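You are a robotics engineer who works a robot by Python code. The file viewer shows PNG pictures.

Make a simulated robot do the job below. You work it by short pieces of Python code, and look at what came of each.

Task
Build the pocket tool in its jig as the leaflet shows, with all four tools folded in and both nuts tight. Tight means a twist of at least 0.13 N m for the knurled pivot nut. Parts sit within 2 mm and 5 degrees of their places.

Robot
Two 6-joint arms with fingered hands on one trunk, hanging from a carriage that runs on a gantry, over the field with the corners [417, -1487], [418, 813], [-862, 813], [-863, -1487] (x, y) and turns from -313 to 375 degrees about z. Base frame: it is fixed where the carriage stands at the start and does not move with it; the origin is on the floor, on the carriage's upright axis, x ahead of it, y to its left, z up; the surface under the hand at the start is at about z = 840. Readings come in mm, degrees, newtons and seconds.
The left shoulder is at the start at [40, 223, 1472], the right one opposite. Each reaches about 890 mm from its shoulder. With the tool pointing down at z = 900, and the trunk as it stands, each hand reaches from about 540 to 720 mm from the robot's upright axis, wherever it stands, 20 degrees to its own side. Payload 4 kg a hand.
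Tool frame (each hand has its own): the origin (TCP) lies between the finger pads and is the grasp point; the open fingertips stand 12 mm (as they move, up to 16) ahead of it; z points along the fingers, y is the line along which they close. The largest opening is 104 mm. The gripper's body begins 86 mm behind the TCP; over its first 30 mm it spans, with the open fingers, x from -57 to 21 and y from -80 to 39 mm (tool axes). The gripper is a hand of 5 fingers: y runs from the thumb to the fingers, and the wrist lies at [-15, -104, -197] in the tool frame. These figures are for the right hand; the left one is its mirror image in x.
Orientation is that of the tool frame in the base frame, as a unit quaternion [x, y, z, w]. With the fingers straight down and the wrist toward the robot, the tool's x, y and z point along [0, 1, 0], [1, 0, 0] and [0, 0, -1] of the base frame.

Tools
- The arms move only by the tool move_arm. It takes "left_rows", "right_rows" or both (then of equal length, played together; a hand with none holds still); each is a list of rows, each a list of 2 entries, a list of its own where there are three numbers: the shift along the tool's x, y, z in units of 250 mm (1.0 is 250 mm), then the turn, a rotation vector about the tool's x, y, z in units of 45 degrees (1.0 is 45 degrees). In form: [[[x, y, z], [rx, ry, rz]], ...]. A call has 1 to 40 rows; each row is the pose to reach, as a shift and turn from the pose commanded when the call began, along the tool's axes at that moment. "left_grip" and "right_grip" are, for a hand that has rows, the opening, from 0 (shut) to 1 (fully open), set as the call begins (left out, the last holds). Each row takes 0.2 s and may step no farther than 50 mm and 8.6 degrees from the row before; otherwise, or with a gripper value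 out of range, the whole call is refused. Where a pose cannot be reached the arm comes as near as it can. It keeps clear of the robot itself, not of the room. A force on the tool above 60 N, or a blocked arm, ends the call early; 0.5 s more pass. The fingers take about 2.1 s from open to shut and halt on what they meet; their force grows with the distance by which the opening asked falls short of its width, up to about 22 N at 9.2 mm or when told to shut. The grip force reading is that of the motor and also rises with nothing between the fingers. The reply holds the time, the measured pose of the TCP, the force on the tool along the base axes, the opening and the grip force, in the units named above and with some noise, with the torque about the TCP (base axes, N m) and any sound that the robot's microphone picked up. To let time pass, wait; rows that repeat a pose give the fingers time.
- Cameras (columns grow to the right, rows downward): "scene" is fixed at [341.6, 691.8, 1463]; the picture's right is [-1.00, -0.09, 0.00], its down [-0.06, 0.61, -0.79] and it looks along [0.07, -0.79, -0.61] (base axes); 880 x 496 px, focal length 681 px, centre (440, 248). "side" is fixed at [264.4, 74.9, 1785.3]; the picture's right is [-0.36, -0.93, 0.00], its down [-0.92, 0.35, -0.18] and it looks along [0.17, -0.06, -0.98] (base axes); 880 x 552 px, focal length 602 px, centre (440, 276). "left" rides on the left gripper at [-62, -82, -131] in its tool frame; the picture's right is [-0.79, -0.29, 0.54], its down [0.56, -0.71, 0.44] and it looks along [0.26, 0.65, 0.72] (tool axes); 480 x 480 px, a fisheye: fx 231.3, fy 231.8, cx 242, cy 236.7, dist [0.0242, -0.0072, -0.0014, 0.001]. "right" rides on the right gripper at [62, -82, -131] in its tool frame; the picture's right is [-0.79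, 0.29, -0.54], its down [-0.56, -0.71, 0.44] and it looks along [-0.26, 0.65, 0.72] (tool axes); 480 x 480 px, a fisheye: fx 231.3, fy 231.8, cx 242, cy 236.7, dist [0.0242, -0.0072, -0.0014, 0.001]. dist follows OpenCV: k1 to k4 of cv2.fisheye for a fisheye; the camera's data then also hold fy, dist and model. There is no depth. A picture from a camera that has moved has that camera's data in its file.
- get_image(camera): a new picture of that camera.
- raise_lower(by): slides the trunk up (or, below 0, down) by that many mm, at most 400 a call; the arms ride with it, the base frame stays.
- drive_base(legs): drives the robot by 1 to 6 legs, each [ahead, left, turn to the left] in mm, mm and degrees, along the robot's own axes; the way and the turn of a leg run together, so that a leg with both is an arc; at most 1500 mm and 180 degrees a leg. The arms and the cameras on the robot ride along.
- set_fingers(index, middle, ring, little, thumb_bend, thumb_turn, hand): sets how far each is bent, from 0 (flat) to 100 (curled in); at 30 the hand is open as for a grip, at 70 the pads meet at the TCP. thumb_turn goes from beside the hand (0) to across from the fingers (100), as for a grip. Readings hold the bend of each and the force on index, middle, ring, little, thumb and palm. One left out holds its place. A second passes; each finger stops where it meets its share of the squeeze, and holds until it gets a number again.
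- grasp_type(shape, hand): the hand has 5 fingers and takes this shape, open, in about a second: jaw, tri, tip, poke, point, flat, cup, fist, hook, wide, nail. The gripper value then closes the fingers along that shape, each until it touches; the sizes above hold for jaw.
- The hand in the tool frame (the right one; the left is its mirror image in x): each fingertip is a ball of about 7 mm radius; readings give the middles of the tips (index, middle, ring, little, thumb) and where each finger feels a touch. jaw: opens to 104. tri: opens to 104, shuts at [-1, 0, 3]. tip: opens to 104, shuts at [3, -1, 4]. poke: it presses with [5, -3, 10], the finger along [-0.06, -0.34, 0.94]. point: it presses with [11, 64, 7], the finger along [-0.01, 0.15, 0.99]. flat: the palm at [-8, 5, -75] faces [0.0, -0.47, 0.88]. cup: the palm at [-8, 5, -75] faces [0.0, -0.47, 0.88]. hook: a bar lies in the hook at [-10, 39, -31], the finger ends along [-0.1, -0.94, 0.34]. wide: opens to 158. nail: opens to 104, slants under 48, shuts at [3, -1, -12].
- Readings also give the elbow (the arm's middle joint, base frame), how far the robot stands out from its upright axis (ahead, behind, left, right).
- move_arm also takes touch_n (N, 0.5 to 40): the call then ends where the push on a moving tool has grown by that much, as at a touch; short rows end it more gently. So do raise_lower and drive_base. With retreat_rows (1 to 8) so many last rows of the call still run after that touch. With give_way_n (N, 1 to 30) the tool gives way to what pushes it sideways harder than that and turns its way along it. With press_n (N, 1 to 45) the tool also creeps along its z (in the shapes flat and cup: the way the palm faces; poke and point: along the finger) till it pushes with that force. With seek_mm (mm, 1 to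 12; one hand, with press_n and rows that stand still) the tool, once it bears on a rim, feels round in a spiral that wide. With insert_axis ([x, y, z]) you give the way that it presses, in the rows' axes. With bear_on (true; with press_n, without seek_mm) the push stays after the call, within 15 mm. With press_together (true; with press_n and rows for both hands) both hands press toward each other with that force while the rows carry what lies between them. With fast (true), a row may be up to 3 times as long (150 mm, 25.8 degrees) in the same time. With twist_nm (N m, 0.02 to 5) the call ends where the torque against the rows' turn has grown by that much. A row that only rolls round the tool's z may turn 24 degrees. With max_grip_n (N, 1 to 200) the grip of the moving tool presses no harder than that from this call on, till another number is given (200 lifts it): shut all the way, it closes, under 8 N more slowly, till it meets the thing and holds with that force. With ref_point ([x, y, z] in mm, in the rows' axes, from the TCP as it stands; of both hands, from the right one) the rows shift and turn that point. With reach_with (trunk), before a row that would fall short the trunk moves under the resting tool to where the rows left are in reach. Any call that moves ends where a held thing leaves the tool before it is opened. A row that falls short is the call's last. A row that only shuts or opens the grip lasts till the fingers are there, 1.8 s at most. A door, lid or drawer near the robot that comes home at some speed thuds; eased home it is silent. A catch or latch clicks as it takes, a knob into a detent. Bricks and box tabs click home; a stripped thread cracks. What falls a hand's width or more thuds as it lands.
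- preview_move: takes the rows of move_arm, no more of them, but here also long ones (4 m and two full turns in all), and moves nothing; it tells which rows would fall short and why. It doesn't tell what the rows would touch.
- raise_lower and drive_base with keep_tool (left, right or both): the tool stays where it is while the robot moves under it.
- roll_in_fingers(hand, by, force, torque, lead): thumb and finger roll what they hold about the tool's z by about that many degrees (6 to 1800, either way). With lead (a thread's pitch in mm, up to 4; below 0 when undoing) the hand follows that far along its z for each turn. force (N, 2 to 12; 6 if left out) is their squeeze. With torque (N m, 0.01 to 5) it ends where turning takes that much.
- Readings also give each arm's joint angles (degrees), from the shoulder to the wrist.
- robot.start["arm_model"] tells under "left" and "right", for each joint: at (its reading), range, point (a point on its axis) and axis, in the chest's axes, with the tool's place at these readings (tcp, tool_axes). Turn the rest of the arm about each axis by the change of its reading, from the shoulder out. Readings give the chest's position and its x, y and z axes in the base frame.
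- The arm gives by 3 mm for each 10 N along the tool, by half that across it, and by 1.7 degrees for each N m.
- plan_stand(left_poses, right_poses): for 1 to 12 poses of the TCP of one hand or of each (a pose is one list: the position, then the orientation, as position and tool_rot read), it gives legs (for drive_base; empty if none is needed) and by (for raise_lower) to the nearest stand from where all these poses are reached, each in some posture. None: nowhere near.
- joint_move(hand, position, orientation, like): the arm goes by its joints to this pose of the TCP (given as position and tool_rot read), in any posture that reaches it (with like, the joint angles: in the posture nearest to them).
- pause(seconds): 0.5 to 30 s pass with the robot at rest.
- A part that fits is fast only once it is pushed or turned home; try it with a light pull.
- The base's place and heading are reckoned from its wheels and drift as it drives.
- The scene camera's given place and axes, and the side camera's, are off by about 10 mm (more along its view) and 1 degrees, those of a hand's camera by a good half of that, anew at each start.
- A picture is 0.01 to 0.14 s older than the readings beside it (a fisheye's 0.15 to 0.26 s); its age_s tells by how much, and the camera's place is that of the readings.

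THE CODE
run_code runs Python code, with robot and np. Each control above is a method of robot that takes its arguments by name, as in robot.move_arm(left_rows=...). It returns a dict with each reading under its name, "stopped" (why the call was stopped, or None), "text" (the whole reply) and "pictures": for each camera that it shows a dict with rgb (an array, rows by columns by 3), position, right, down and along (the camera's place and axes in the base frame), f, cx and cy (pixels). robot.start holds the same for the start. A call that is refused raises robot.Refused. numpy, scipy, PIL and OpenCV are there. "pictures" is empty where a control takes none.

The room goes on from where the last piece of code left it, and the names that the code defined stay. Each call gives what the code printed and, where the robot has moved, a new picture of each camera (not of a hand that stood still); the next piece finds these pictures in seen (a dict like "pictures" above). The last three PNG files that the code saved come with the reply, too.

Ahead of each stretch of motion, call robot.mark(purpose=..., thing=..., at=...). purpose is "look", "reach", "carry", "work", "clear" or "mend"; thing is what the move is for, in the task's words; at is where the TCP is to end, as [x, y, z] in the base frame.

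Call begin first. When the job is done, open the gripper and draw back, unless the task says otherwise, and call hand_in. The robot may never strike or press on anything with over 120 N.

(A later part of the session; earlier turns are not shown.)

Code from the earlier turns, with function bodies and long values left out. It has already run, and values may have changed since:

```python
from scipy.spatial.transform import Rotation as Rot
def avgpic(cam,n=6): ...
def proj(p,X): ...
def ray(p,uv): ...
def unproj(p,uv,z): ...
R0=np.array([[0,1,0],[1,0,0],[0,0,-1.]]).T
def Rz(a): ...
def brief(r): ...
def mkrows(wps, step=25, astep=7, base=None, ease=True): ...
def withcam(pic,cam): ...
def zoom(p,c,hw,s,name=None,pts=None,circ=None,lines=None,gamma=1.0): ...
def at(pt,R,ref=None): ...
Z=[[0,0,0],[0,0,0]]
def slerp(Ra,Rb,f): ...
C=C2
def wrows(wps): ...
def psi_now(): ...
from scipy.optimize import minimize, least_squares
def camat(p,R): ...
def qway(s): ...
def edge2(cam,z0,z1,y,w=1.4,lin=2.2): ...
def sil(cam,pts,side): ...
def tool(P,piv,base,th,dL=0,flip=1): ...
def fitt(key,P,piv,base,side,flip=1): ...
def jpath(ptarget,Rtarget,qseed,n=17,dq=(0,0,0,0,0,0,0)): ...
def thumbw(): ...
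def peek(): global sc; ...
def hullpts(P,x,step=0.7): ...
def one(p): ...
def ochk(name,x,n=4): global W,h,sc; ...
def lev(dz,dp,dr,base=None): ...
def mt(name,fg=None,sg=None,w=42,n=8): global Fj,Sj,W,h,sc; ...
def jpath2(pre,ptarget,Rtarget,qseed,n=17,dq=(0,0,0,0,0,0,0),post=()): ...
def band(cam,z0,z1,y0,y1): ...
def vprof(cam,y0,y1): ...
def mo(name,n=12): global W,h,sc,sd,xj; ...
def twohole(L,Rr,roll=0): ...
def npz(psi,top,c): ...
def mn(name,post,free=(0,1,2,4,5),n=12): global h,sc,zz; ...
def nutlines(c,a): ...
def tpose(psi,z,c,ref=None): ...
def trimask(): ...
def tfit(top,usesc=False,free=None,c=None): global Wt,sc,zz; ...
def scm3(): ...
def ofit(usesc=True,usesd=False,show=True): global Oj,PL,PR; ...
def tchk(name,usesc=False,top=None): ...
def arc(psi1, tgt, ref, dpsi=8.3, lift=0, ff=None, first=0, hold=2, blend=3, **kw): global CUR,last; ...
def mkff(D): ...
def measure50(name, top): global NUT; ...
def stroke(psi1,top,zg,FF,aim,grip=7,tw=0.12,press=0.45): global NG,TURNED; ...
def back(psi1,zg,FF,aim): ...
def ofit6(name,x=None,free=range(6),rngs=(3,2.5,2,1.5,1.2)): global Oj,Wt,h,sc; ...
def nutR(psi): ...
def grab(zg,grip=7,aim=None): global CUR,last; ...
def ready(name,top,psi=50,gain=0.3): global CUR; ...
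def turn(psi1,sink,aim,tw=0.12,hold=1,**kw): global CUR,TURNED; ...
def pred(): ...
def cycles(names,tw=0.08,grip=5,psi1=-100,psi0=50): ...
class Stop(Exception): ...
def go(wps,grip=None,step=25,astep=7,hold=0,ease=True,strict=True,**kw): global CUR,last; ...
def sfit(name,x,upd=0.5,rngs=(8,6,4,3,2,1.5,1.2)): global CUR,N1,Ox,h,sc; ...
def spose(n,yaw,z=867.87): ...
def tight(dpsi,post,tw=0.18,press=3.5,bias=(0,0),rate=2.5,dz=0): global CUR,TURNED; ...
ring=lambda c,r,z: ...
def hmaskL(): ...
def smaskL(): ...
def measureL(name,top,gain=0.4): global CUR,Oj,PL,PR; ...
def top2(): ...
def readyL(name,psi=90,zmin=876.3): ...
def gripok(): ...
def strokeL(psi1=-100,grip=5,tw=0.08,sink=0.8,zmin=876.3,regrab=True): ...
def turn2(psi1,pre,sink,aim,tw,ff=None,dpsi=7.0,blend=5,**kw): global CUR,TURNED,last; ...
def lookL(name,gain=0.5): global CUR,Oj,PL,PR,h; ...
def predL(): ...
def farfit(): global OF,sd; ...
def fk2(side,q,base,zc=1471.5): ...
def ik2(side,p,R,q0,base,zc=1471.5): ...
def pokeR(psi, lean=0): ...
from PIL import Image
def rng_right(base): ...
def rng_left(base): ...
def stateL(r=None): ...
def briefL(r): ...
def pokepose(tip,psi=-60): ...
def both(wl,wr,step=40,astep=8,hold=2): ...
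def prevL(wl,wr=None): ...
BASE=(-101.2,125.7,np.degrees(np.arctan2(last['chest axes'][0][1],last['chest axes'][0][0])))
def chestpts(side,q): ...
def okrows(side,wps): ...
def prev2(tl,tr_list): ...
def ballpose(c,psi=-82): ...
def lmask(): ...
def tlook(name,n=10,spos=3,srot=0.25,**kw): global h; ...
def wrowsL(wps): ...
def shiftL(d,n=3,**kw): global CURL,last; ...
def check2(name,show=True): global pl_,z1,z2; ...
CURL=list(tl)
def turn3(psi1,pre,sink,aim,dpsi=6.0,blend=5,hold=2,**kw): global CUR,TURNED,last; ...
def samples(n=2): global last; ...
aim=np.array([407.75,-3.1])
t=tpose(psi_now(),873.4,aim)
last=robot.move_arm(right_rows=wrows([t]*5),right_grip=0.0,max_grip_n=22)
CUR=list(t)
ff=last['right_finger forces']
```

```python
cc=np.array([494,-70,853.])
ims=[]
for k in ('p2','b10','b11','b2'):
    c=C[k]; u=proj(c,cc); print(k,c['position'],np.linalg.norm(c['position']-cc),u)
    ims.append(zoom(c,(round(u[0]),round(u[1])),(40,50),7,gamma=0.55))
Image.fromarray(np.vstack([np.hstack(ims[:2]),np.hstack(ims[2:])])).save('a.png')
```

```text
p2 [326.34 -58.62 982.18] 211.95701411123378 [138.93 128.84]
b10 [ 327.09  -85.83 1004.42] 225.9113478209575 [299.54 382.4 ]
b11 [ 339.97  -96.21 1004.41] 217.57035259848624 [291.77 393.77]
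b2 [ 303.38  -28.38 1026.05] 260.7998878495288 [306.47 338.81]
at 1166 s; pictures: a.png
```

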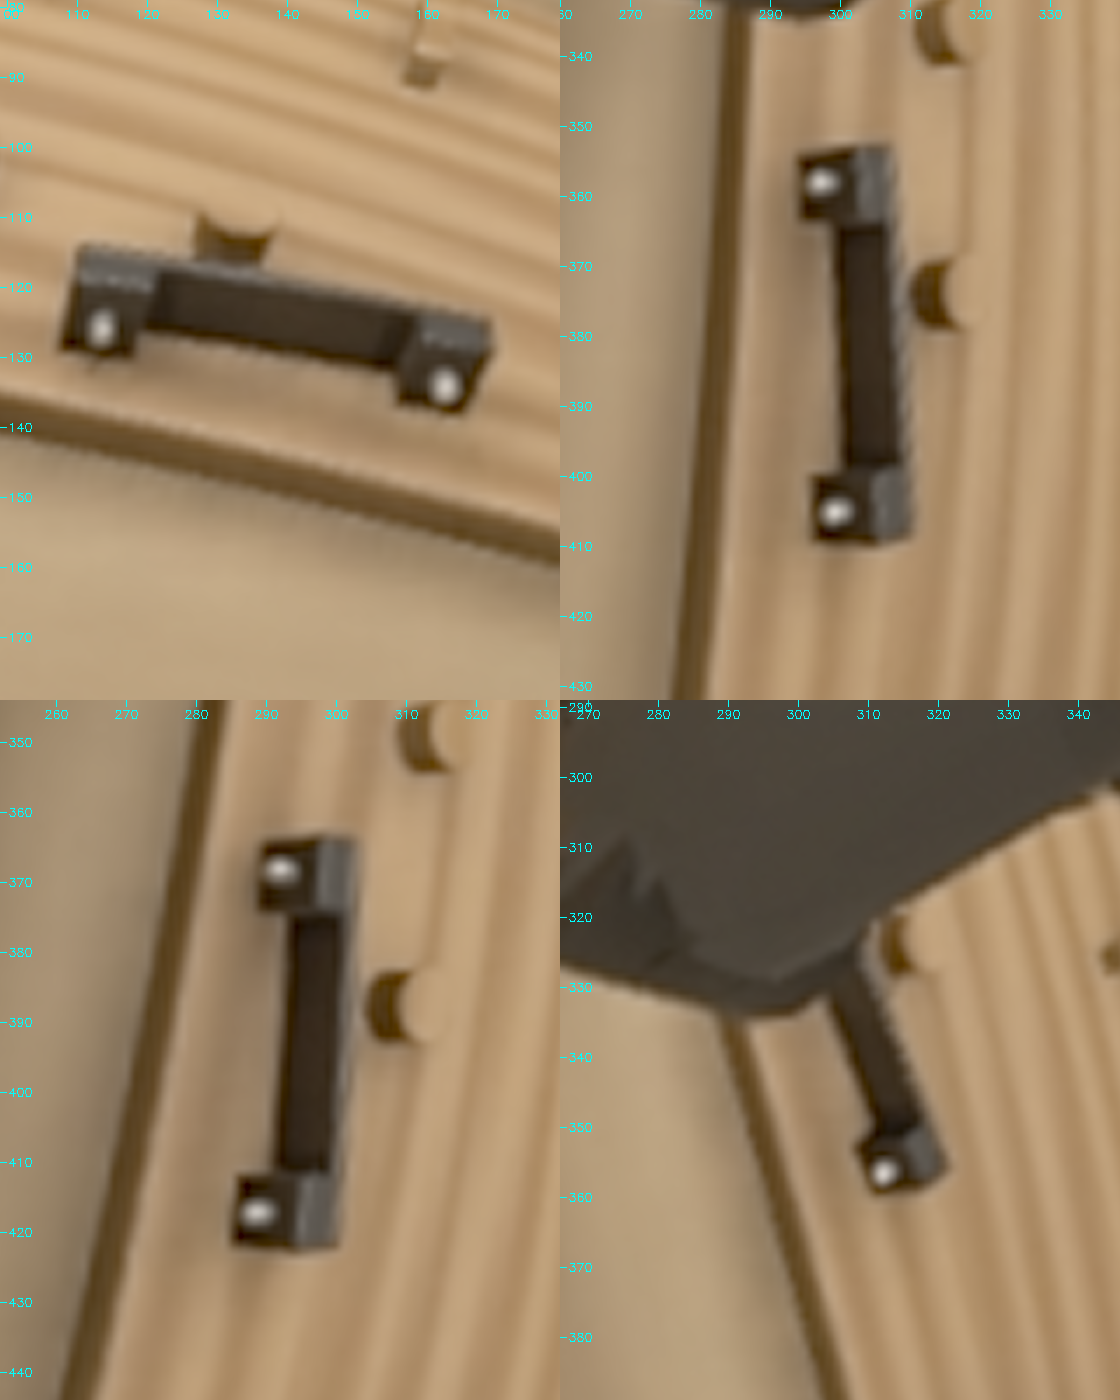

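```python
from scipy.ndimage import map_coordinates, gaussian_filter1d
def clipboxes(D):
    L,Lf,W,H,t=D[:5]
    return [(np.array([-L,-W/2,0]),np.array([-L+Lf,W/2,H])),(np.array([L-Lf,-W/2,0]),np.array([L,W/2,H])),(np.array([-L+Lf,-W/2,H-t]),np.array([L-Lf,W/2,H]))]
def boxedges(D,ns=None):
    P=[];T=[];NS=[]; i=0
    for lo,hi in clipboxes(D):
        for a in range(3):
            b,c=[k for k in range(3) if k!=a]
            for sb in (0,1):
                for sc_ in (0,1):
                    n=ns[i] if ns else max(2,int((hi[a]-lo[a])/1.3)); NS.append(n); i+=1
                    s=(np.arange(n)+0.5)/n; p=np.zeros((n,3)); p[:,a]=lo[a]+(hi[a]-lo[a])*(0.08+0.84*s); p[:,b]=(lo,hi)[sb][b]; p[:,c]=(lo,hi)[sc_][c]
                    P.append(p); T.append(np.tile(np.eye(3)[a],(n,1)))
    return np.concatenate(P),np.concatenate(T),NS
def hitboxes(o,d,D):
    hit=np.zeros(len(d),bool); d=np.where(np.abs(d)<1e-9,1e-9,d)
    for lo,hi in clipboxes(D):
        t1=(lo-o)/d; t2=(hi-o)/d; hit|=np.minimum(t1,t2).max(1)<np.maximum(t1,t2).min(1)
    return hit
def silh(cam,pos,R,D,off=0.7):
    P,T,NS=boxedges(D); X=pos+P@R.T; u=proj(cam,X); t=proj(cam,X+0.1*T@R.T)-u; t/=np.linalg.norm(t,axis=1,keepdims=True)+1e-12; n=np.c_[-t[:,1],t[:,0]]
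    o=R.T@(cam['position']-pos); H=lambda uv:hitboxes(o,ray(cam,uv)@R,D)
    a,b=H(u+0.05*n),H(u-0.05*n); n=np.where(a[:,None],-n,n)
    ok=(a!=b)&~H(u+off*n)&~H(u+2*off*n)
    return ok,u,n,NS
def edge1(cam,u,n,rng,mask=None,pol=1,chan=None,thr=4):
    im=cam['f32'] if cam.get('f32') is not None else cam['rgb'].astype(np.float32)
    g=im.mean(2) if chan is None else im@np.array(chan,np.float32)
    s=np.arange(-rng-1,rng+1.001,0.125); q=u[:,None]+s[None,:,None]*n[:,None]
    v=map_coordinates(g,[q[...,1],q[...,0]],order=3,mode='nearest'); dv=gaussian_filter1d(v,3,axis=1,order=1)*8*pol
    inn=np.abs(s)<=rng; dd=np.where(inn,dv,-1e9); k=dd.argmax(1); i=np.arange(len(u))
    ok=(dv[i,k]>thr)&(dv[i,k]>=dv[i,k-1])&(dv[i,k]>=dv[i,k+1]); a,b,c=dv[i,k-1],dv[i,k],dv[i,k+1]
    sk=s[k]+0.125*0.5*(a-c)/np.minimum(a-2*b+c,-1e-6); e=u+sk[:,None]*n
    if mask is not None:
        for sg in (-1.5,0,1.5):
            w=np.round(e+sg*n).astype(int); ok&=~mask[np.clip(w[:,1],0,mask.shape[0]-1),np.clip(w[:,0],0,mask.shape[1]-1)]
    return e,ok
def fitclip(cams,masks,pos,R,D,free,prior=None,rngs=(2.5,2,1.5,1.2),shifts=(),extra=None,verbose=True,chan=None):
    # free: indices 0-2 position, 3-5 rotation (base axes, deg), 6-10 sizes
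    free=list(free); z0=np.r_[pos,0,0,0,D[:5],np.zeros(2*len(shifts))]; z=z0.copy(); free+=list(range(11,len(z)))
    PO=lambda y:(y[:3],Rot.from_rotvec(np.radians(y[3:6])).as_matrix()@R,y[6:11])
    def sh(y,i): return y[11+2*shifts.index(i):13+2*shifts.index(i)] if i in shifts else 0
    for rng in rngs:
        dat=[]
        for i,(c,m) in enumerate(zip(cams,masks)):
            ok,u,n,NS=silh(c,*PO(z)); e,ok2=edge1(c,u+sh(z,i),n,rng,m,chan=chan); dat.append((ok&ok2,e,n,NS))
        def res(v):
            y=z.copy(); y[free]=v; p_,R_,D_=PO(y); out=[]
            for i,(c,(ok,e,n,NS)) in enumerate(zip(cams,dat)):
                P,_,_=boxedges(D_,NS); out.append(((proj(c,p_+P[ok]@R_.T)+sh(y,i)-e[ok])*n[ok]).sum(1))
            return out,y
        def f(v):
            rr,y=res(v); e=np.concatenate(rr)/0.25; e=np.sign(e)*np.sqrt(2*np.log1p(e**2/2))*0.6
            if prior: e=np.r_[e,[(y[i]-z0[i])/s for i,s in prior.items()]]
            if extra: e=np.r_[e,extra(*PO(y))]
            return np.r_[e,y[11:]/0.5]
        s=least_squares(f,z[free]); z[free]=s.x
    if verbose: print('clip',z,'sd',np.sqrt(np.diag(np.linalg.inv(s.jac.T@s.jac))),[(len(q),round(float(np.median(np.abs(q))),2)) for q in res(s.x)[0] if len(q)])
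    return PO(z)
def cliplines(cam,pos,R,D):
    ok,u,n,NS=silh(cam,pos,R,D); P,_,_=boxedges(D,NS); return pos+P[ok]@R.T
def lyingR(yaw):  # u along yaw, h to +x side, w vertical
    u=np.array([np.cos(np.radians(yaw)),np.sin(np.radians(yaw)),0]); hh=np.array([u[1],-u[0],0]); return np.c_[u,np.cross(hh,u),hh]
sd=withcam(avgpic('side',16),C['side'])
cams=[C[k] for k in ('p2','b10','b11','b8','b5')]+[sd]
pos,Rc,D=fitclip(cams,[None]*6,np.array([495,-69.5,852.]),lyingR(98),np.array([27,10,10,7,2.]),[0,1,2,5,6,7,8,9,10],shifts=(0,2,3,4,5),rngs=(3,2.5,2,1.5,1.2,1.2),extra=lambda p,R,D:[(p[2]-D[2]/2-847)/0.3])
ims=[]
for c,s in zip(cams[:3]+[sd],(7,7,7,14)):
    u=proj(c,pos); ims.append(zoom(c,(round(u[0]),round(u[1])),(280/s,280/s),s,gamma=0.55,lines=[cliplines(c,pos,Rc,D)],pts=[pos+Rc@[22,0,-3],pos+Rc@[-22,0,-3]]))
Image.fromarray(np.vstack([np.hstack(ims[:2]),np.hstack(ims[2:])])).save('a.png'); print(pos,Rc,D)
```

```text
clip [493.99 -69.24 852.81   0.     0.    -0.32  27.01   9.65  11.25   7.65   1.71   0.48   0.06  -0.07  -0.11  -0.08  -0.05  -0.11  -0.13   0.44   0.28] sd [0.3  0.08 0.27 0.12 0.06 0.08 0.17 0.18 0.18 0.13 0.09 0.09 0.11 0.09 0.11 0.09 0.11 0.13 0.14] [(104, 0.14), (99, 0.12), (101, 0.12), (103, 0.11), (112, 0.1), (118, 0.11)]
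[493.99 -69.24 852.81] [[-0.13  0.    0.99]
 [ 0.99  0.    0.13]
 [ 0.    1.    0.  ]] [27.01  9.65 11.25  7.65  1.71]
at 1166 s; pictures: a.png
```

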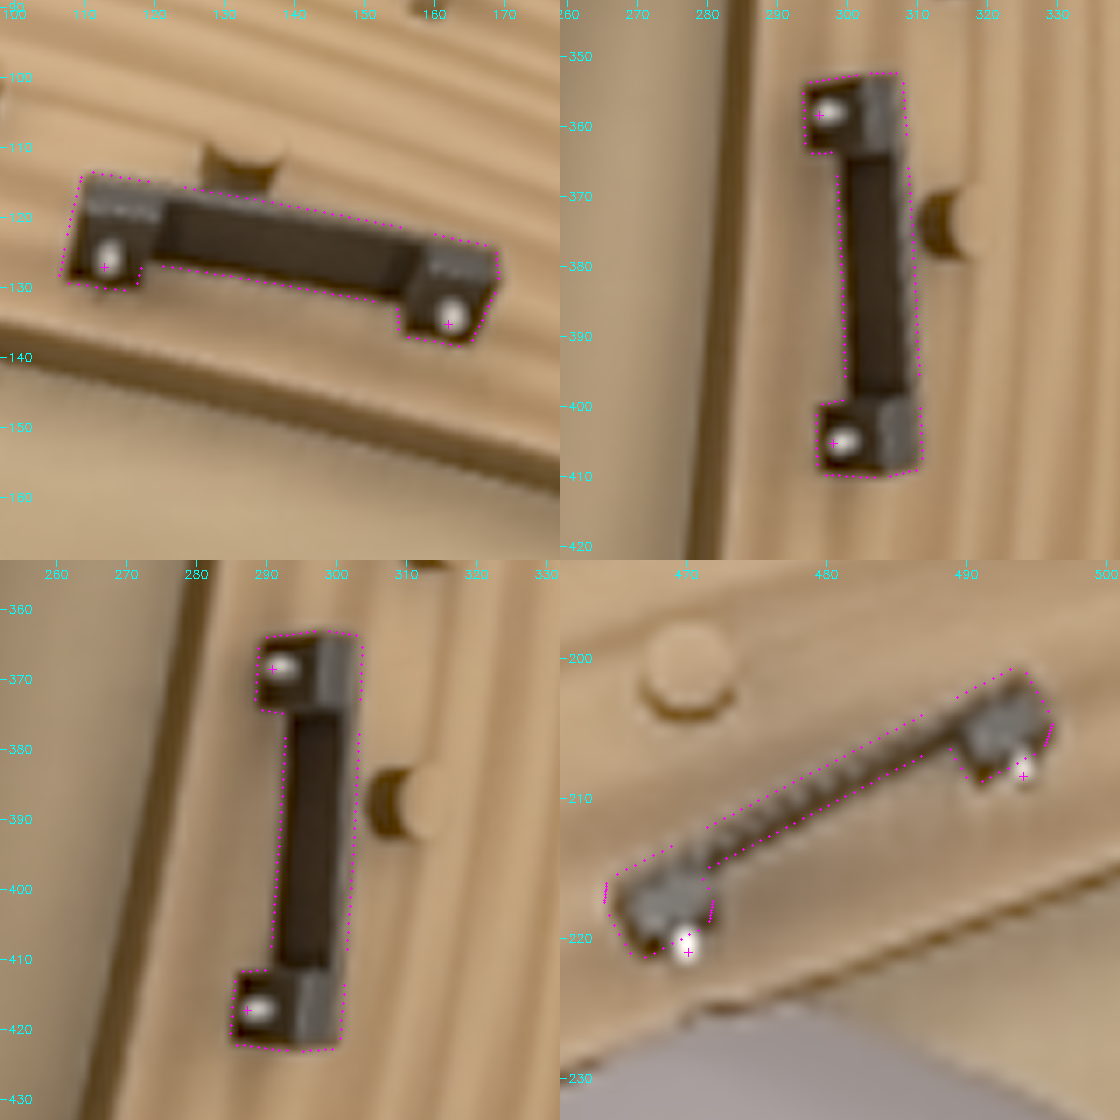

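```python
cc=np.array([594,-160,853.]); ims=[]
sc=withcam(avgpic('scene',16),C['scene'])
for c,s in ((C['b1'],12),(C['b10'],12),(sd,14),(sc,14)):
    u=proj(c,cc); ims.append(zoom(c,(round(u[0]),round(u[1])),(280/s+1e-6,280/s+1e-6),s,gamma=0.7,pts=[cc])[:560,:560]); print(u,c['position'])
Image.fromarray(np.vstack([np.hstack(ims[:2]),np.hstack(ims[2:])])).save('a.png')
print([k for k in C.keys()][:400])
```

```text
[352.79 346.69] [ 294.11  -26.33 1044.64]
[352.05 456.13] [ 327.09  -85.83 1004.42]
[510.66 139.33] [ 265.37   85.13 1788.44]
[330.88 226.52] [ 342.79  690.35 1473.99]
['v0', 'v1', 'v2', 'v3', 'v4', 'l0', 'side', 'scene', 'g1', 'g2', 'g3', 'g4', 'g5', 'g6', 'g7', 'w1', 'w2', 'w3', 'w4', 'w5', 'w6', 'w7', 'b1', 'b2', 'b3', 'b4', 'b5', 'b6', 'b7', 'b8', 'd1', 'd2', 'd3', 'd4', 'd5', 'd6', 'd7', 'd8', 'd9', 'd10', 'd11', 'd12', 'd13', 'd14', 'd15', 'd16', 'd17', 'o1', 'o2', 'o3', 'o4', 'o5', 'o6', 'sc_o6', 'o7', 'o8', 'o9', 'o10', 'o11', 'o12', 'o13', 'o14', 'o15', 'o16', 'o17', 'o18', 'sd18', 'sc18', 'l1', 'l2', 'l3', 'l4', 'l5', 'l6', 'l7', 'l8', 'f0', 'f1', 'f2', 'f3', 'f4', 'f5', 'f6', 'f7', 'f8', 'f9', 'f10', 'f11', 'f12', 'f13', 'f14', 'f15', 'f16', 's1', 's2', 's3', 's4', 's5', 's6', 's7', 's8', 's9', 's10', 's11', 'n1', 'n2', 'n3', 'n4', 'n5', 'n6', 'n7', 'm1', 'm2', 'sc_m2', 'sd_m2', 'm3', 'm4', 'm5', 'm6', 'm7', 'm8', 'm9', 'm10', 'm11', 'm12', 'm13', 'm14', 'm15', 'm16', 'u1', 'u2', 'u3', 'u4', 'u5', 'u6', 'u7', 'u8', 'u9', 'u10', 'u11', 'r1', 'r2', 'r3', 'r4', 'r5', 'r6', 'r7', 'op1', 'op2', 'op3', 'op4', 'op5', 'op6', 'op7', 'op8', 'op9', 'op10', 'op11', 'op12', 'op13', 'op14', 'op15', 'op16', 'op17', 'op18', 'op19', 'op20', 'op21', 'op22', 'op23', 'f90', 'f91', 'f100', 'f101', 'p1', 'p2', 'p3', 'p4', 'p5', 'p6', 'p7', 'k1', 'k2', 'k3', 'k4', 'k5',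 'k6', 'k7', 'k8', 'k9', 'k10', 'k11', 'k12', 'k13', 'k14', 'k15', 'k16', 'k17', 'k18', 'dr1', 'n8', 'n9', 'x1', 'x2', 'x3', 'x4', 'x5', 'x6', 'x7', 't1', 't2', 't3', 'q1', 'q2', 'q3', 'q4', 'q5', 'q6', 'q7', 'q8', 'q9', 'q10', 'q11', 'q12', 'q13', 'q14', 'q15', 'q16', 'q17', 'q18', 'q19', 'q20', 'q21', 'q22', 'q23', 'r8', 'b9', 'b10', 'b11']
at 1166 s; pictures: a.png
```

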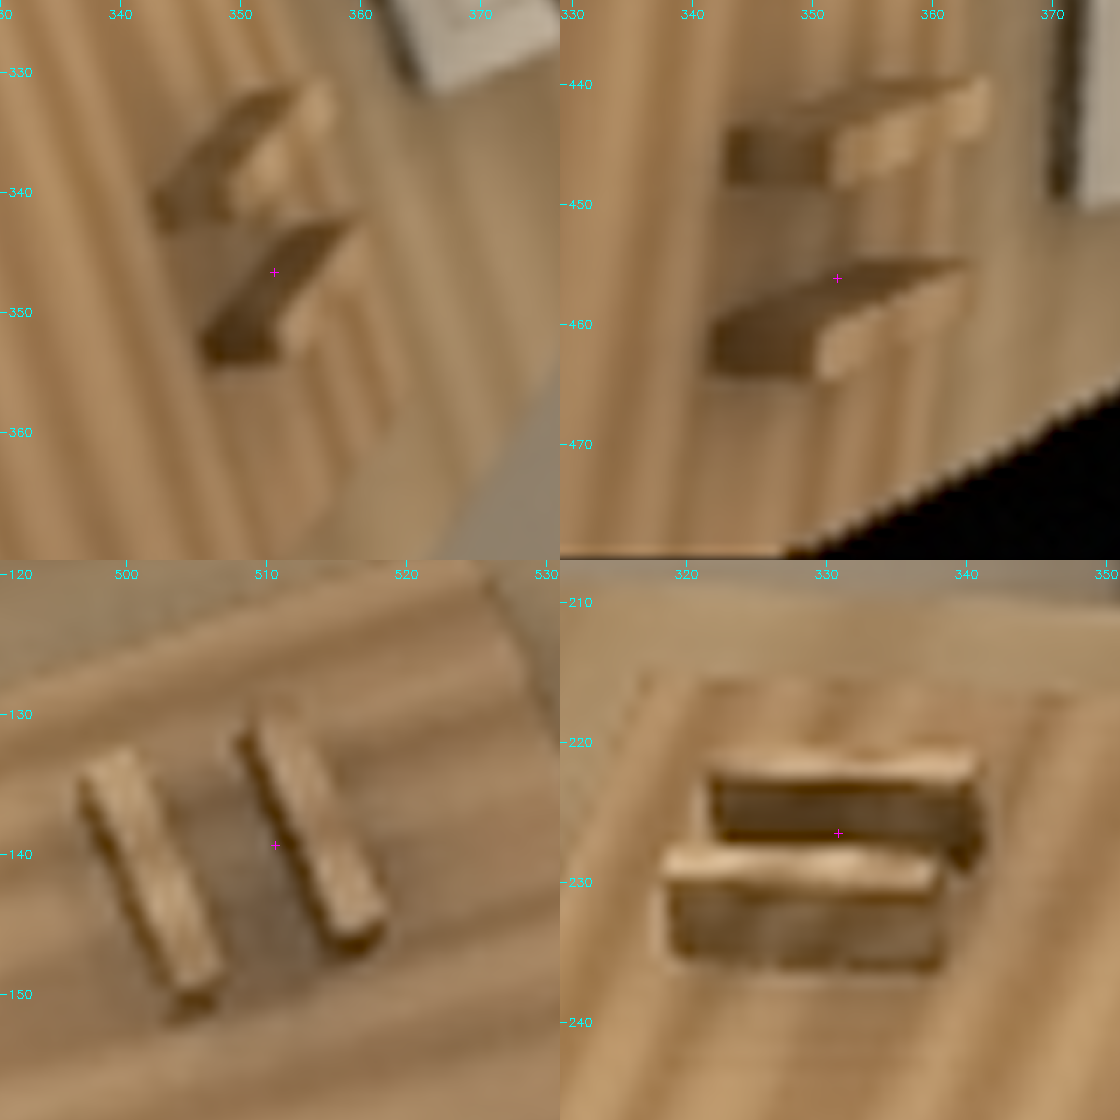

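```python
c=C['b10']
for nm_,b,t in (('A',[(343,443.5),(343,448.3)],[(351.7,443.3),(351.7,448.4)]),('B',[(341.5,459.5),(341.5,464)],[(350.3,459.5),(350.3,464.5)])):
    B=unproj(c,np.array(b),847.); d=ray(c,np.array(t)); s=(B[:,0].mean()-c['position'][0])/d[:,0]; print(nm_,B,c['position']+d*s[:,None])
c=C['b1']
for nm_,b,t in (('A',[(342.5,339.7),(344,343.3)],[(348.7,339),(350,342.7)]),('B',[(346.5,350.7),(347.8,354.6)],[(352.6,350.5),(353.8,354.5)])):
    B=unproj(c,np.array(b),847.); d=ray(c,np.array(t)); s=(B[:,0].mean()-c['position'][0])/d[:,0]; print(nm_,B,c['position']+d*s[:,None])
print(unproj(sd,np.array([(497.2,133.6),(500.4,132.2),(503.6,150),(507,148.6),(509,130.5),(512,129.2),(515.4,145.8),(518.6,144.4)]),859.5))
print(unproj(sc,np.array([(318.6,237),(338.2,236.5)]),847.),unproj(sc,np.array([(318.5,230.3),(338,230.6),(321.5,222.5),(340.8,222.8)]),859.5))
```

```text
A [[ 581.43 -141.65  847.  ]
 [ 582.26 -147.84  847.  ]] [[ 581.84 -140.92  858.1 ]
 [ 581.84 -147.15  858.59]]
B [[ 581.25 -161.88  847.  ]
 [ 582.25 -167.93  847.  ]] [[ 581.75 -160.95  858.12]
 [ 581.75 -167.2   858.76]]
A [[ 583.22 -140.75  847.  ]
 [ 583.63 -147.24  847.  ]] [[ 583.42 -141.66  857.64]
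 [ 583.42 -147.98  857.55]]
B [[ 583.11 -160.02  847.  ]
 [ 582.83 -166.85  847.  ]] [[ 582.97 -161.28  857.49]
 [ 582.97 -168.29  857.13]]
[[ 608.76 -141.4   859.5 ]
 [ 609.17 -147.2   859.5 ]
 [ 578.75 -140.78  859.5 ]
 [ 579.04 -146.85  859.5 ]
 [ 606.96 -161.46  859.5 ]
 [ 607.33 -166.9   859.5 ]
 [ 578.7  -161.44  859.5 ]
 [ 579.1  -167.22  859.5 ]]
[[ 609.2  -138.91  847.  ]
 [ 579.23 -143.04  847.  ]] [[ 608.12 -139.44  859.5 ]
 [ 578.06 -141.47  859.5 ]
 [ 608.33 -160.35  859.5 ]
 [ 578.1  -162.37  859.5 ]]
at 1166 s; pictures: none, as the robot has not moved
```

```python
ims=[]
P0=robot.start['pictures']
a=withcam(P0['scene'],C['scene']); b=withcam(P0['side'],C['side'])
cc=np.array([545,-100,853.])
for c,s in ((a,6),(b,4.5)):
    u=proj(c,cc); ims.append(zoom(c,(round(u[0]),round(u[1])),(280/s+1e-6,280/s+1e-6),s,gamma=0.7)[:560,:560])
best=[]
for k in ['v0','v1','v2','v3','v4','g1','g2','g3','g4','g5','g6','g7','w1','w2','w3','w4','w5','w6','w7']:
    c=C[k]; u=proj(c,[500,-75,853.]); print(k,np.round(c['position']),np.round(u),round(np.linalg.norm(c['position']-[500,-75,853.])))
Image.fromarray(np.hstack(ims)).save('a.png')
```

```text
v0 [ 507. -132. 1113.] [ 51. 319.] 266
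v1 [ 535.  312. 1113.] [331. 441.] 467
v2 [ 427.  247. 1081.] [337. 387.] 401
v3 [ 361.  161. 1045.] [333. 346.] 335
v4 [ 331.  102. 1012.] [337. 320.] 292
g1 [ 346.  114. 1037.] [300. 269.] 306
g2 [436. 138. 991.] [295. 198.] 262
g3 [434. 138. 982.] [301. 194.] 257
g4 [434. 138. 982.] [301. 194.] 257
g5 [436. 139. 991.] [295. 198.] 262
g6 [336. 107. 978.] [341. 242.] 275
g7 [334. 110. 980.] [341. 241.] 279
w1 [ 353.   12. 1005.] [254. 223.] 228
w2 [355.  11. 973.] [272. 205.] 207
w3 [355.  12. 966.] [278. 202.] 203
w4 [356.   9. 963.] [278. 202.] 200
w5 [ 334.   72. 1002.] [299. 232.] 267
w6 [336.  69. 999.] [299. 233.] 263
w7 [337.  71. 979.] [312. 225.] 252
at 1166 s; pictures: a.png
```

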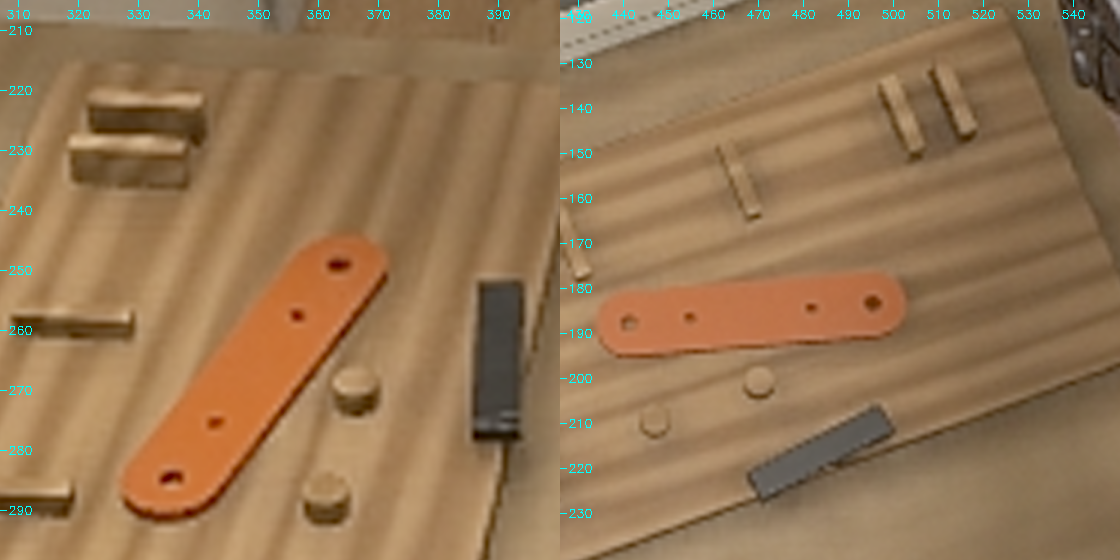

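```python
def upR(yaw):
    u=np.array([np.cos(np.radians(yaw)),np.sin(np.radians(yaw)),0]); return np.c_[u,np.cross([0,0,1],u),[0,0,1]]
p0=unproj(b,np.array([483.,217.]),857.7); print(p0)
cams=[C['v0'],C['v4'],C['w1'],C['g1'],a,b]
ps,Rs,_=fitclip(cams,[None]*6,np.r_[p0[:2],850.],upR(97.7),D,[0,1,2,3,4,5],shifts=(0,1,3,4,5),rngs=(3,2.5,2,1.5,1.2))
ims=[]
for c,s in zip(cams,(7,9,8,9,12,12)):
    u=proj(c,ps); ims.append(zoom(c,(round(u[0]),round(u[1])),(200/s+1e-6,200/s+1e-6),s,gamma=0.55,lines=[cliplines(c,ps,Rs,D)])[:400,:400])
Image.fromarray(np.vstack([np.hstack(ims[:3]),np.hstack(ims[3:])])).save('a.png'); print(ps,Rs)
```

```text
[485.91 -68.79 857.7 ]
clip [486.75 -70.45 851.08   1.04  -4.76  -0.44  27.01   9.65  11.25   7.65   1.71  -0.01   0.14   0.02  -0.14  -0.    -0.    -0.22  -0.38  -0.    -0.17] sd [0.29 0.18 0.3  0.3  0.9  0.13 0.32 0.16 0.16 0.14 0.5  0.5  0.17 0.15 0.11 0.16] [(94, 0.2), (56, 0.11), (75, 0.22), (204, 0.25), (98, 0.26)]
[486.75 -70.45 851.08] [[-0.13 -0.99 -0.08]
 [ 0.99 -0.13 -0.02]
 [ 0.01 -0.08  1.  ]]
at 1166 s; pictures: a.png
```

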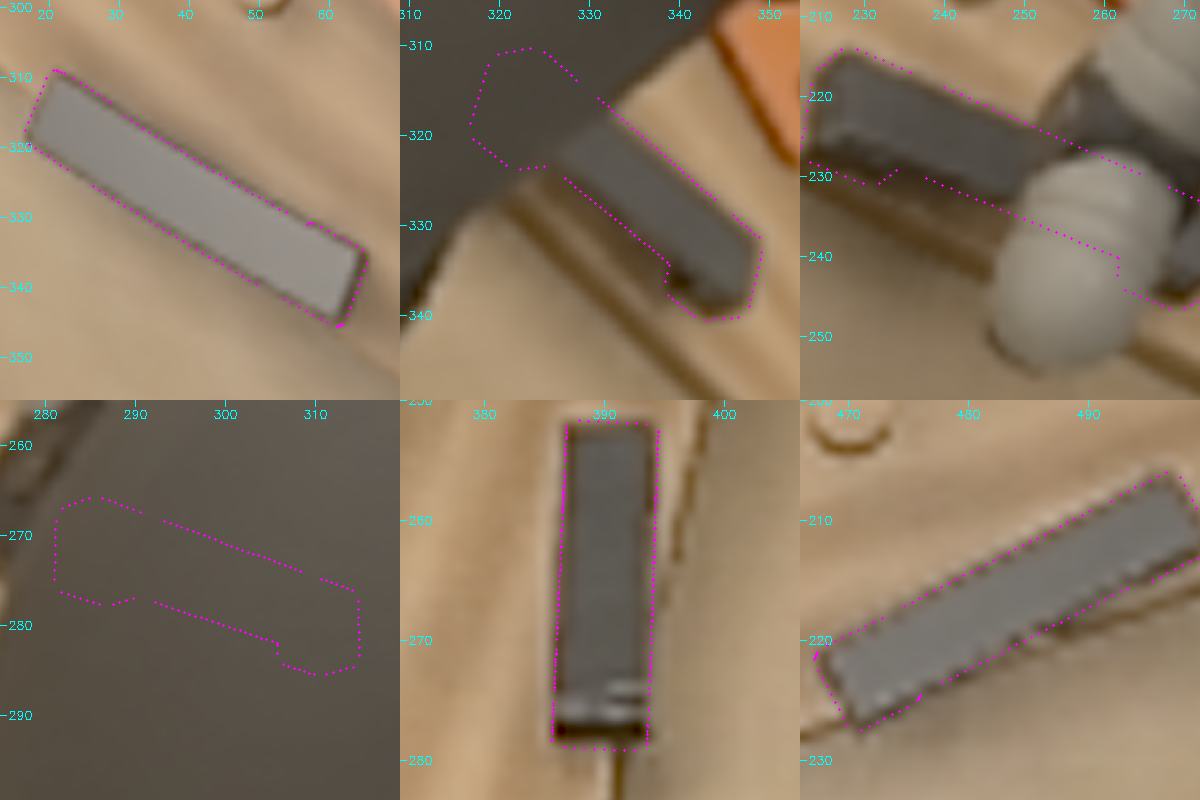

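```python
CLP,CLR=pos.copy(),Rc.copy()
PE=np.array([4.35,0.7,3.5]); SK=7.2     # pinch middle and skew for the tip shape on 54 mm
def endsR(yaw,lean):   # thumb->index along yaw, hand leaning about that axis (+ = body to the far side)
    u=np.array([np.cos(np.radians(yaw)),np.sin(np.radians(yaw)),0]); return Rot.from_rotvec(u*np.radians(lean)).as_matrix()@Rz(yaw-SK)@R0
Rt=endsR(97.7,20); print(Rt, Rt@np.array([8.7,68.5,1])/69)
pk=CLP+CLR@[0,2.6,5.3]
seq={'pickhover':at(pk+[8,0,25],Rt,ref=PE),'pick':at(pk,Rt,ref=PE),'mid':at([470,-90,885],endsR(94,-25),ref=PE),'park':at([420,-105,849.5],endsR(90,-70),ref=PE)}
TILT=-3.5
seq['regrip']=tpose(0,851,[420,-105]); seq['insert']=tpose(0,872,[408,41]); seq['inshover']=tpose(0,895,[408,41])
for base in [(50,240,0),(30,260,0),(60,280,0),(20,240,0),(0,240,0)]:
    print(base); q=[5,20,0,80,40,-80,-70]
    for k,(p,R) in seq.items():
        best=min([ik2('right',p,R,q0,base) for q0 in (q,[0,5,0,90,0,-60,0])],key=lambda a:round(a[1],1)); q=best[0]; print('   ',k,np.round(q).astype(int).tolist(),round(best[1],1))
```

```text
[[-0.94 -0.02 -0.34]
 [-0.    1.   -0.05]
 [ 0.34 -0.04 -0.94]] [-0.14  0.99 -0.01]
(50, 240, 0)
    pickhover [46, 11, 0, 18, 38, -90, -103] 3.5
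    pick [44, 11, 0, 18, 38, -86, -104] 7.4
    mid [-4, 27, 0, 90, 71, -65, -107] 0.0
    park [-13, 19, 0, 46, -40, 63, -36] 0.0
    regrip [-19, 13, 0, 96, 11, -36, 2] 0.0
    insert [-22, -13, 0, 103, -10, -40, -4] 0.0
    inshover [-22, -15, 0, 107, -9, -44, -6] 0.0
(30, 260, 0)
    pickhover [47, 13, 0, 18, 38, -88, -104] 12.0
    pick [45, 12, 0, 18, 38, -85, -105] 15.7
    mid [0, 28, 0, 84, 73, -67, -110] 0.0
    park [-8, 21, 0, 40, -41, 66, -36] 0.0
    regrip [-16, 15, 0, 93, 14, -36, 1] 0.0
    insert [-19, -9, 0, 101, -7, -42, -3] 0.0
    inshover [-19, -10, 0, 106, -7, -46, -4] 0.0
(60, 280, 0)
    pickhover [45, 15, 0, 18, 39, -91, -106] 5.2
    pick [43, 15, 0, 18, 39, -87, -107] 9.0
    mid [-5, 33, 0, 86, 78, -64, -111] 0.0
    park [-11, 23, 0, 39, -38, 68, -37] 0.0
    regrip [-20, 35, 0, 82, -135, 23, 169] 0.0
    insert [-23, -6, 0, 105, -4, -41, -2] 0.0
    inshover [-24, -7, 0, 109, -4, -45, -3] 0.0
(20, 240, 0)
    pickhover [47, 11, 0, 18, 37, -87, -102] 13.1
    pick [45, 11, 0, 18, 37, -84, -103] 16.7
    mid [1, 25, 0, 84, 69, -68, -109] 0.0
    park [-8, 19, 0, 42, -42, 63, -35] 0.0
    regrip [-14, 12, 0, 92, 11, -37, 1] 0.0
    insert [-17, -13, 0, 99, -10, -41, -3] 0.0
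    inshover [-18, -14, 0, 104, -10, -45, -5] 0.0
(0, 240, 0)
    pickhover [48, 10, 0, 18, 37, -85, -102] 19.7
    pick [46, 10, 0, 18, 37, -82, -103] 23.1
    mid [5, 24, 0, 80, 68, -69, -110] 0.0
    park [-4, 19, 0, 39, -43, 63, -34] 0.0
    regrip [-11, 12, 0, 90, 12, -38, 0] 0.0
    insert [-14, -12, 0, 96, -11, -42, -2] 0.0
    inshover [-14, -13, 0, 101, -10, -46, -4] 0.0
at 1166 s; pictures: none, as the robot has not moved
```

```python
def pathq(poses,base,zc,q0,n=6):
    q=np.array(q0,float); out=[]; worst=0
    q,e=ik2('right',*poses[0],q,base,zc); out.append(q); worst=e
    for a,b in zip(poses[:-1],poses[1:]):
        for f in np.arange(1,n+1)/n:
            q,e=ik2('right',a[0]+(b[0]-a[0])*f,slerp(a[1],b[1],f),q,base,zc); worst=max(worst,e)
        out.append(q)
    return out,worst
for base,zc in [((110,260,0),1471.5),((60,260,0),1380),((60,150,0),1400),((20,260,0),1300)]:
    print(base,zc,'ins',np.round(ik2('right',*seq['insert'],[-20,0,0,100,0,-40,0],base,zc)[0]))
    for yaw,lean in ((90,-70),(60,-70),(30,-70),(0,-70),(90,-45)):
        P=[seq['pick'],at([480,-90,885],endsR((97+yaw)/2,0),ref=PE),at([430,-120,880],endsR(yaw,-35),ref=PE),at([410,-140,849.5],endsR(yaw,lean),ref=PE)]
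        o,w=pathq(P,base,zc,[30,10,0,50,40,-90,-100]); print('   ',yaw,lean,round(w,1),[np.round(q).astype(int)[[0,1,3,4,5,6]].tolist() for q in (o[0],o[2],o[3])])
```

```text
(110, 260, 0) 1471.5 ins [-31. -11.   0. 109.  -6. -37.  -6.]
    90 -70 52.7 [[26, 15, 46, 45, -99, -97], [-28, 43, 97, 98, -40, -126], [-28, 41, 84, 128, -38, -172]]
    60 -70 39.1 [[26, 15, 46, 45, -99, -97], [-35, 29, 106, 51, -20, -77], [-36, 20, 100, 74, 4, -129]]
    30 -70 0.0 [[26, 15, 46, 45, -99, -97], [-32, 11, 98, -26, -17, -3], [-28, 15, 67, -138, -39, 94]]
    0 -70 0.0 [[26, 15, 46, 45, -99, -97], [-25, 2, 92, -56, -38, 33], [-18, 1, 60, -110, -56, 69]]
    90 -45 0.0 [[26, 15, 46, 45, -99, -97], [-28, 43, 97, 98, -40, -126], [-27, 42, 83, 123, -42, -160]]
(60, 260, 0) 1380 ins [-25. -14.   0. 122.  -7. -57.  -9.]
    90 -70 35.8 [[30, 16, 58, 48, -111, -86], [-29, 56, 110, 95, -35, -107], [-30, 51, 95, 139, -33, -172]]
    60 -70 12.6 [[30, 16, 58, 48, -111, -86], [-33, 36, 118, 35, -28, -52], [-38, 26, 110, 66, 6, -116]]
    30 -70 0.0 [[30, 16, 58, 48, -111, -86], [-28, 14, 116, -10, -38, -17], [-31, 17, 87, -116, -29, 70]]
    0 -70 0.0 [[30, 16, 58, 48, -111, -86], [-19, 0, 108, -41, -52, 10], [-19, 0, 80, -98, -52, 45]]
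    90 -45 0.0 [[30, 16, 58, 48, -111, -86], [-29, 56, 110, 95, -35, -107], [-32, 56, 101, 123, -30, -143]]
(60, 150, 0) 1400 ins [-23. -23.   0. 116.   0. -54. -19.]
    90 -70 15.8 [[26, 5, 64, 40, -108, -80], [-24, 27, 118, 62, -51, -96], [-31, 33, 103, 121, -29, -172]]
    60 -70 11.0 [[26, 5, 64, 40, -108, -80], [-28, 7, 121, 24, -43, -69], [-36, 13, 111, 99, -2, -160]]
    30 -70 0.0 [[26, 5, 64, 40, -108, -80], [-26, -13, 113, -20, -35, -36], [-29, 0, 85, -132, -30, 69]]
    0 -70 0.0 [[26, 5, 64, 40, -108, -80], [-20, -20, 101, -63, -44, 14], [-17, -13, 72, -114, -57, 51]]
    90 -45 0.0 [[26, 5, 64, 40, -108, -80], [-24, 27, 118, 62, -51, -96], [-30, 31, 112, 79, -36, -119]]
(20, 260, 0) 1300 ins [-14. -17.   0. 130. -10. -74. -11.]
    90 -70 27.2 [[35, 18, 64, 53, -115, -78], [-27, 70, 118, 98, -29, -94], [-30, 62, 101, 150, -28, -172]]
    60 -70 9.1 [[35, 18, 64, 53, -115, -78], [-30, 47, 126, 31, -34, -35], [-37, 28, 111, 25, 8, -74]]
    30 -70 9.1 [[35, 18, 64, 53, -115, -78], [-20, 17, 126, -4, -55, -20], [-29, 15, 100, -89, -26, 38]]
    0 -70 9.1 [[35, 18, 64, 53, -115, -78], [-10, -1, 117, -35, -66, -3], [-16, -2, 93, -88, -51, 25]]
    90 -45 9.1 [[35, 18, 64, 53, -115, -78], [-27, 70, 118, 98, -29, -94], [-34, 73, 110, 135, -21, -138]]
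at 1166 s; pictures: none, as the robot has not moved
```

```python
RIB=np.array([584.5,-154.2,859.])
TILT=0
S=[at(pk,endsR(97.7,15),ref=PE),at([540,-110,890],endsR(94,-15),ref=PE),at(RIB+[-1,0,2.6],endsR(90,-45),ref=PE),at(RIB+[-5,0,40],endsR(50,-20),ref=PE),at(RIB+[0,0,1],Rz(-9)@R0,ref=PE),at([480,-40,910],Rz(-9)@R0,ref=PE),at([408,41,872],Rz(-9)@R0,ref=PE)]
res=[]
for bx in (60,100,140):
  for by in (220,260,300):
    for yaw in (0,-15):
      for zc in (1471.5,1420):
        o,w=pathq(S,(bx,by,yaw),zc,[30,10,0,50,40,-90,-100],n=2); o=np.array(o)
        if w<0.5: res.append(((bx,by,yaw,zc),round(o[:,3].min()),round(o[:,3].max()),round(o[:,1].min()),round(o[:,5].min()),round(o[:,5].max()),round(o[:,6].min()),round(o[:,4].max()),round(o[:,0].min())))
for r in res: print(r)
```

```text
((60, 220, 0, 1471.5), 38, 102, -19, -92, -42, -144, 91, -22)
((60, 260, 0, 1471.5), 18, 102, -12, -87, -41, -151, 96, -22)
((60, 260, 0, 1420), 54, 113, -15, -103, -51, -136, 93, -23)
((60, 300, 0, 1420), 45, 114, -5, -101, -48, -143, 98, -23)
((100, 220, 0, 1471.5), 58, 107, -21, -97, -39, -141, 93, -28)
((100, 260, 0, 1471.5), 52, 107, -13, -97, -41, -147, 99, -28)
((100, 260, 0, 1420), 69, 117, -16, -105, -50, -135, 97, -29)
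((100, 300, 0, 1471.5), 42, 107, -5, -95, -40, -155, 103, -28)
((100, 300, 0, 1420), 63, 118, -6, -104, -48, -141, 103, -30)
((100, 300, -15, 1420), 26, 112, -19, -97, -52, -145, 80, -19)
((140, 220, 0, 1471.5), 71, 112, -22, -99, -35, -141, 97, -35)
((140, 260, 0, 1471.5), 66, 112, -14, -99, -38, -147, 103, -35)
((140, 260, 0, 1420), 80, 122, -17, -105, -46, -135, 103, -36)
((140, 260, -15, 1471.5), 39, 106, -23, -96, -43, -148, 81, -26)
((140, 300, 0, 1471.5), 59, 111, -5, -98, -39, -153, 108, -35)
((140, 300, 0, 1420), 75, 121, -6, -104, -43, -142, 109, -37)
((140, 300, -15, 1471.5), 17, 107, -15, -88, -45, -156, 85, -25)
((140, 300, -15, 1420), 53, 117, -18, -107, -54, -141, 83, -26)
at 1166 s; pictures: none, as the robot has not moved
```

```python
DRV=np.array([205.,181.,0])
hov=at(pk+[12,0,62],endsR(97.7,15),ref=PE); tr=(hov[0]-DRV,hov[1])
wr=[(CUR[0]+[0,0,30],CUR[1]),(CUR[0]+[-15,-40,50],slerp(CUR[1],tr[1],0.2)),tr]
rr=[Z]*2+mkrows(wr,28,7,base=CUR)
tlp=(np.array([145.,424.,1005.]),pokeR(-20))
wl=[(CURL[0]+[0,0,22],CURL[1]),(CURL[0]+[-15,40,60],slerp(CURL[1],tlp[1],0.1)),tlp]
rl=[Z]*3+mkrows(wl,42,8,base=CURL)
n=max(len(rr),len(rl)); rr+=[rr[-1]]*(n-len(rr)); rl+=[rl[-1]]*(n-len(rl)); print(n,len(rr))
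r=robot.preview_move(left_rows=rl,right_rows=rr); print(r['text'])
print(ik2('left',*tlp,[0,10,0,100,10,-50,-20],BASE))
```

```text
15 15
every row is in reach
left fingertips at the last pose, as now bent (base frame): [[181.0, 402.0, 1016.0], [130.0, 444.0, 1047.0], [130.0, 461.0, 1052.0], [132.0, 478.0, 1057.0], [127.0, 428.0, 1042.0]]
right fingertips at the last pose, as now bent (base frame): [[302.0, -237.0, 918.0], [318.0, -237.0, 914.0], [353.0, -251.0, 976.0], [370.0, -254.0, 978.0], [309.0, -262.0, 919.0]]
(array([-58.89,  35.12,   0.  , 128.42,  13.07,  -9.01,  10.56]), np.float64(1.7053025658242404e-13))
at 1166 s; pictures: scene, side
```

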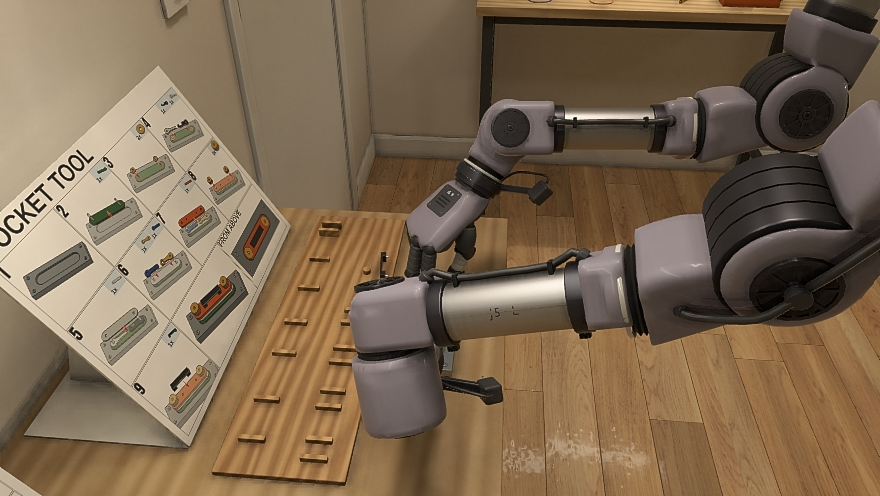

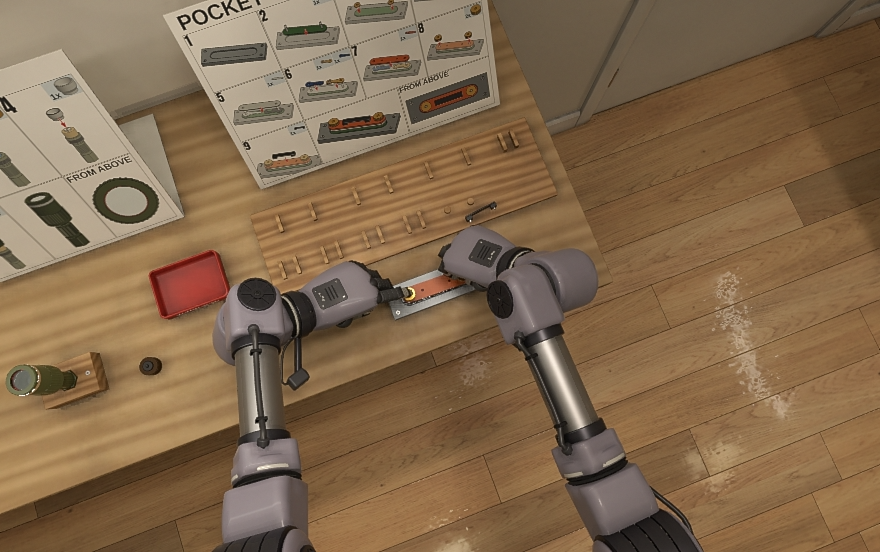

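```python
tlp=(np.array([225.,395.,1040.]),pokeR(-25))
wl=[(CURL[0]+[0,0,22],CURL[1]),(CURL[0]+[-12,35,60],slerp(CURL[1],tlp[1],0.1)),tlp]
rl=[Z]*3+mkrows(wl,36,8,base=CURL)
rr=[Z]*2+mkrows(wr,28,7,base=CUR)
n=max(len(rr),len(rl)); rr+=[rr[-1]]*(n-len(rr)); rl+=[rl[-1]]*(n-len(rl)); print(n)
r=robot.preview_move(left_rows=rl,right_rows=rr); print(r['text'].split('\n')[0], ik2('left',*tlp,[0,10,0,100,10,-50,-20],BASE))
if r['text'].startswith('every row'):
    robot.mark(purpose='clear',thing='both pivot nuts (tight)',at=tr[0].tolist())
    last=robot.move_arm(left_rows=rl,right_rows=rr,right_grip=34/104); brief(last); briefL(last)
    assert not last['stopped']; CUR=list(tr); CURL=list(tlp)
```

```text
15
every row is in reach (array([-42.4 ,  34.34,   0.  , 134.18,  30.98, -29.9 ,  -3.43]), np.float64(9.094947017729282e-13))
t 1171.0 pos [ 310.8 -251.4  921.5] rpy [15.3   1.79 90.47] F [-0.1, 0.0, 0.4]  T [0.01, -0.03, 0.01] w 34.8 gf 0.0 ff [0.0, 0.1, 0.0, 0.0, 0.0, 0.0] stopped None
   tips [8.4, 23.9, 4.2] [-0.4, -24.5, 3.4] q [24.0, 21.6, 0.0, 60.8, 52.6, -106.0, -92.8]
   >> left joints allow a turn about the tool's z of: [120.0, -60.0]
   >> right joints allow a turn about the tool's z of: [250.0, -30.0]
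  L pos [ 221.7  396.  1038.5] tip [ 219.83  390.65 1028.4 ] F [-0.4, -0.2, 0.3]  T [0.04, -0.03, -0.03] ff [0.1, 0.0, 0.0, 0.0, 0.1, 0.1] q [-43.1, 34.9, 0.0, 133.9, 31.1, -28.5, -3.3] touch None
at 1171 s; pictures: scene, right, left, side
```

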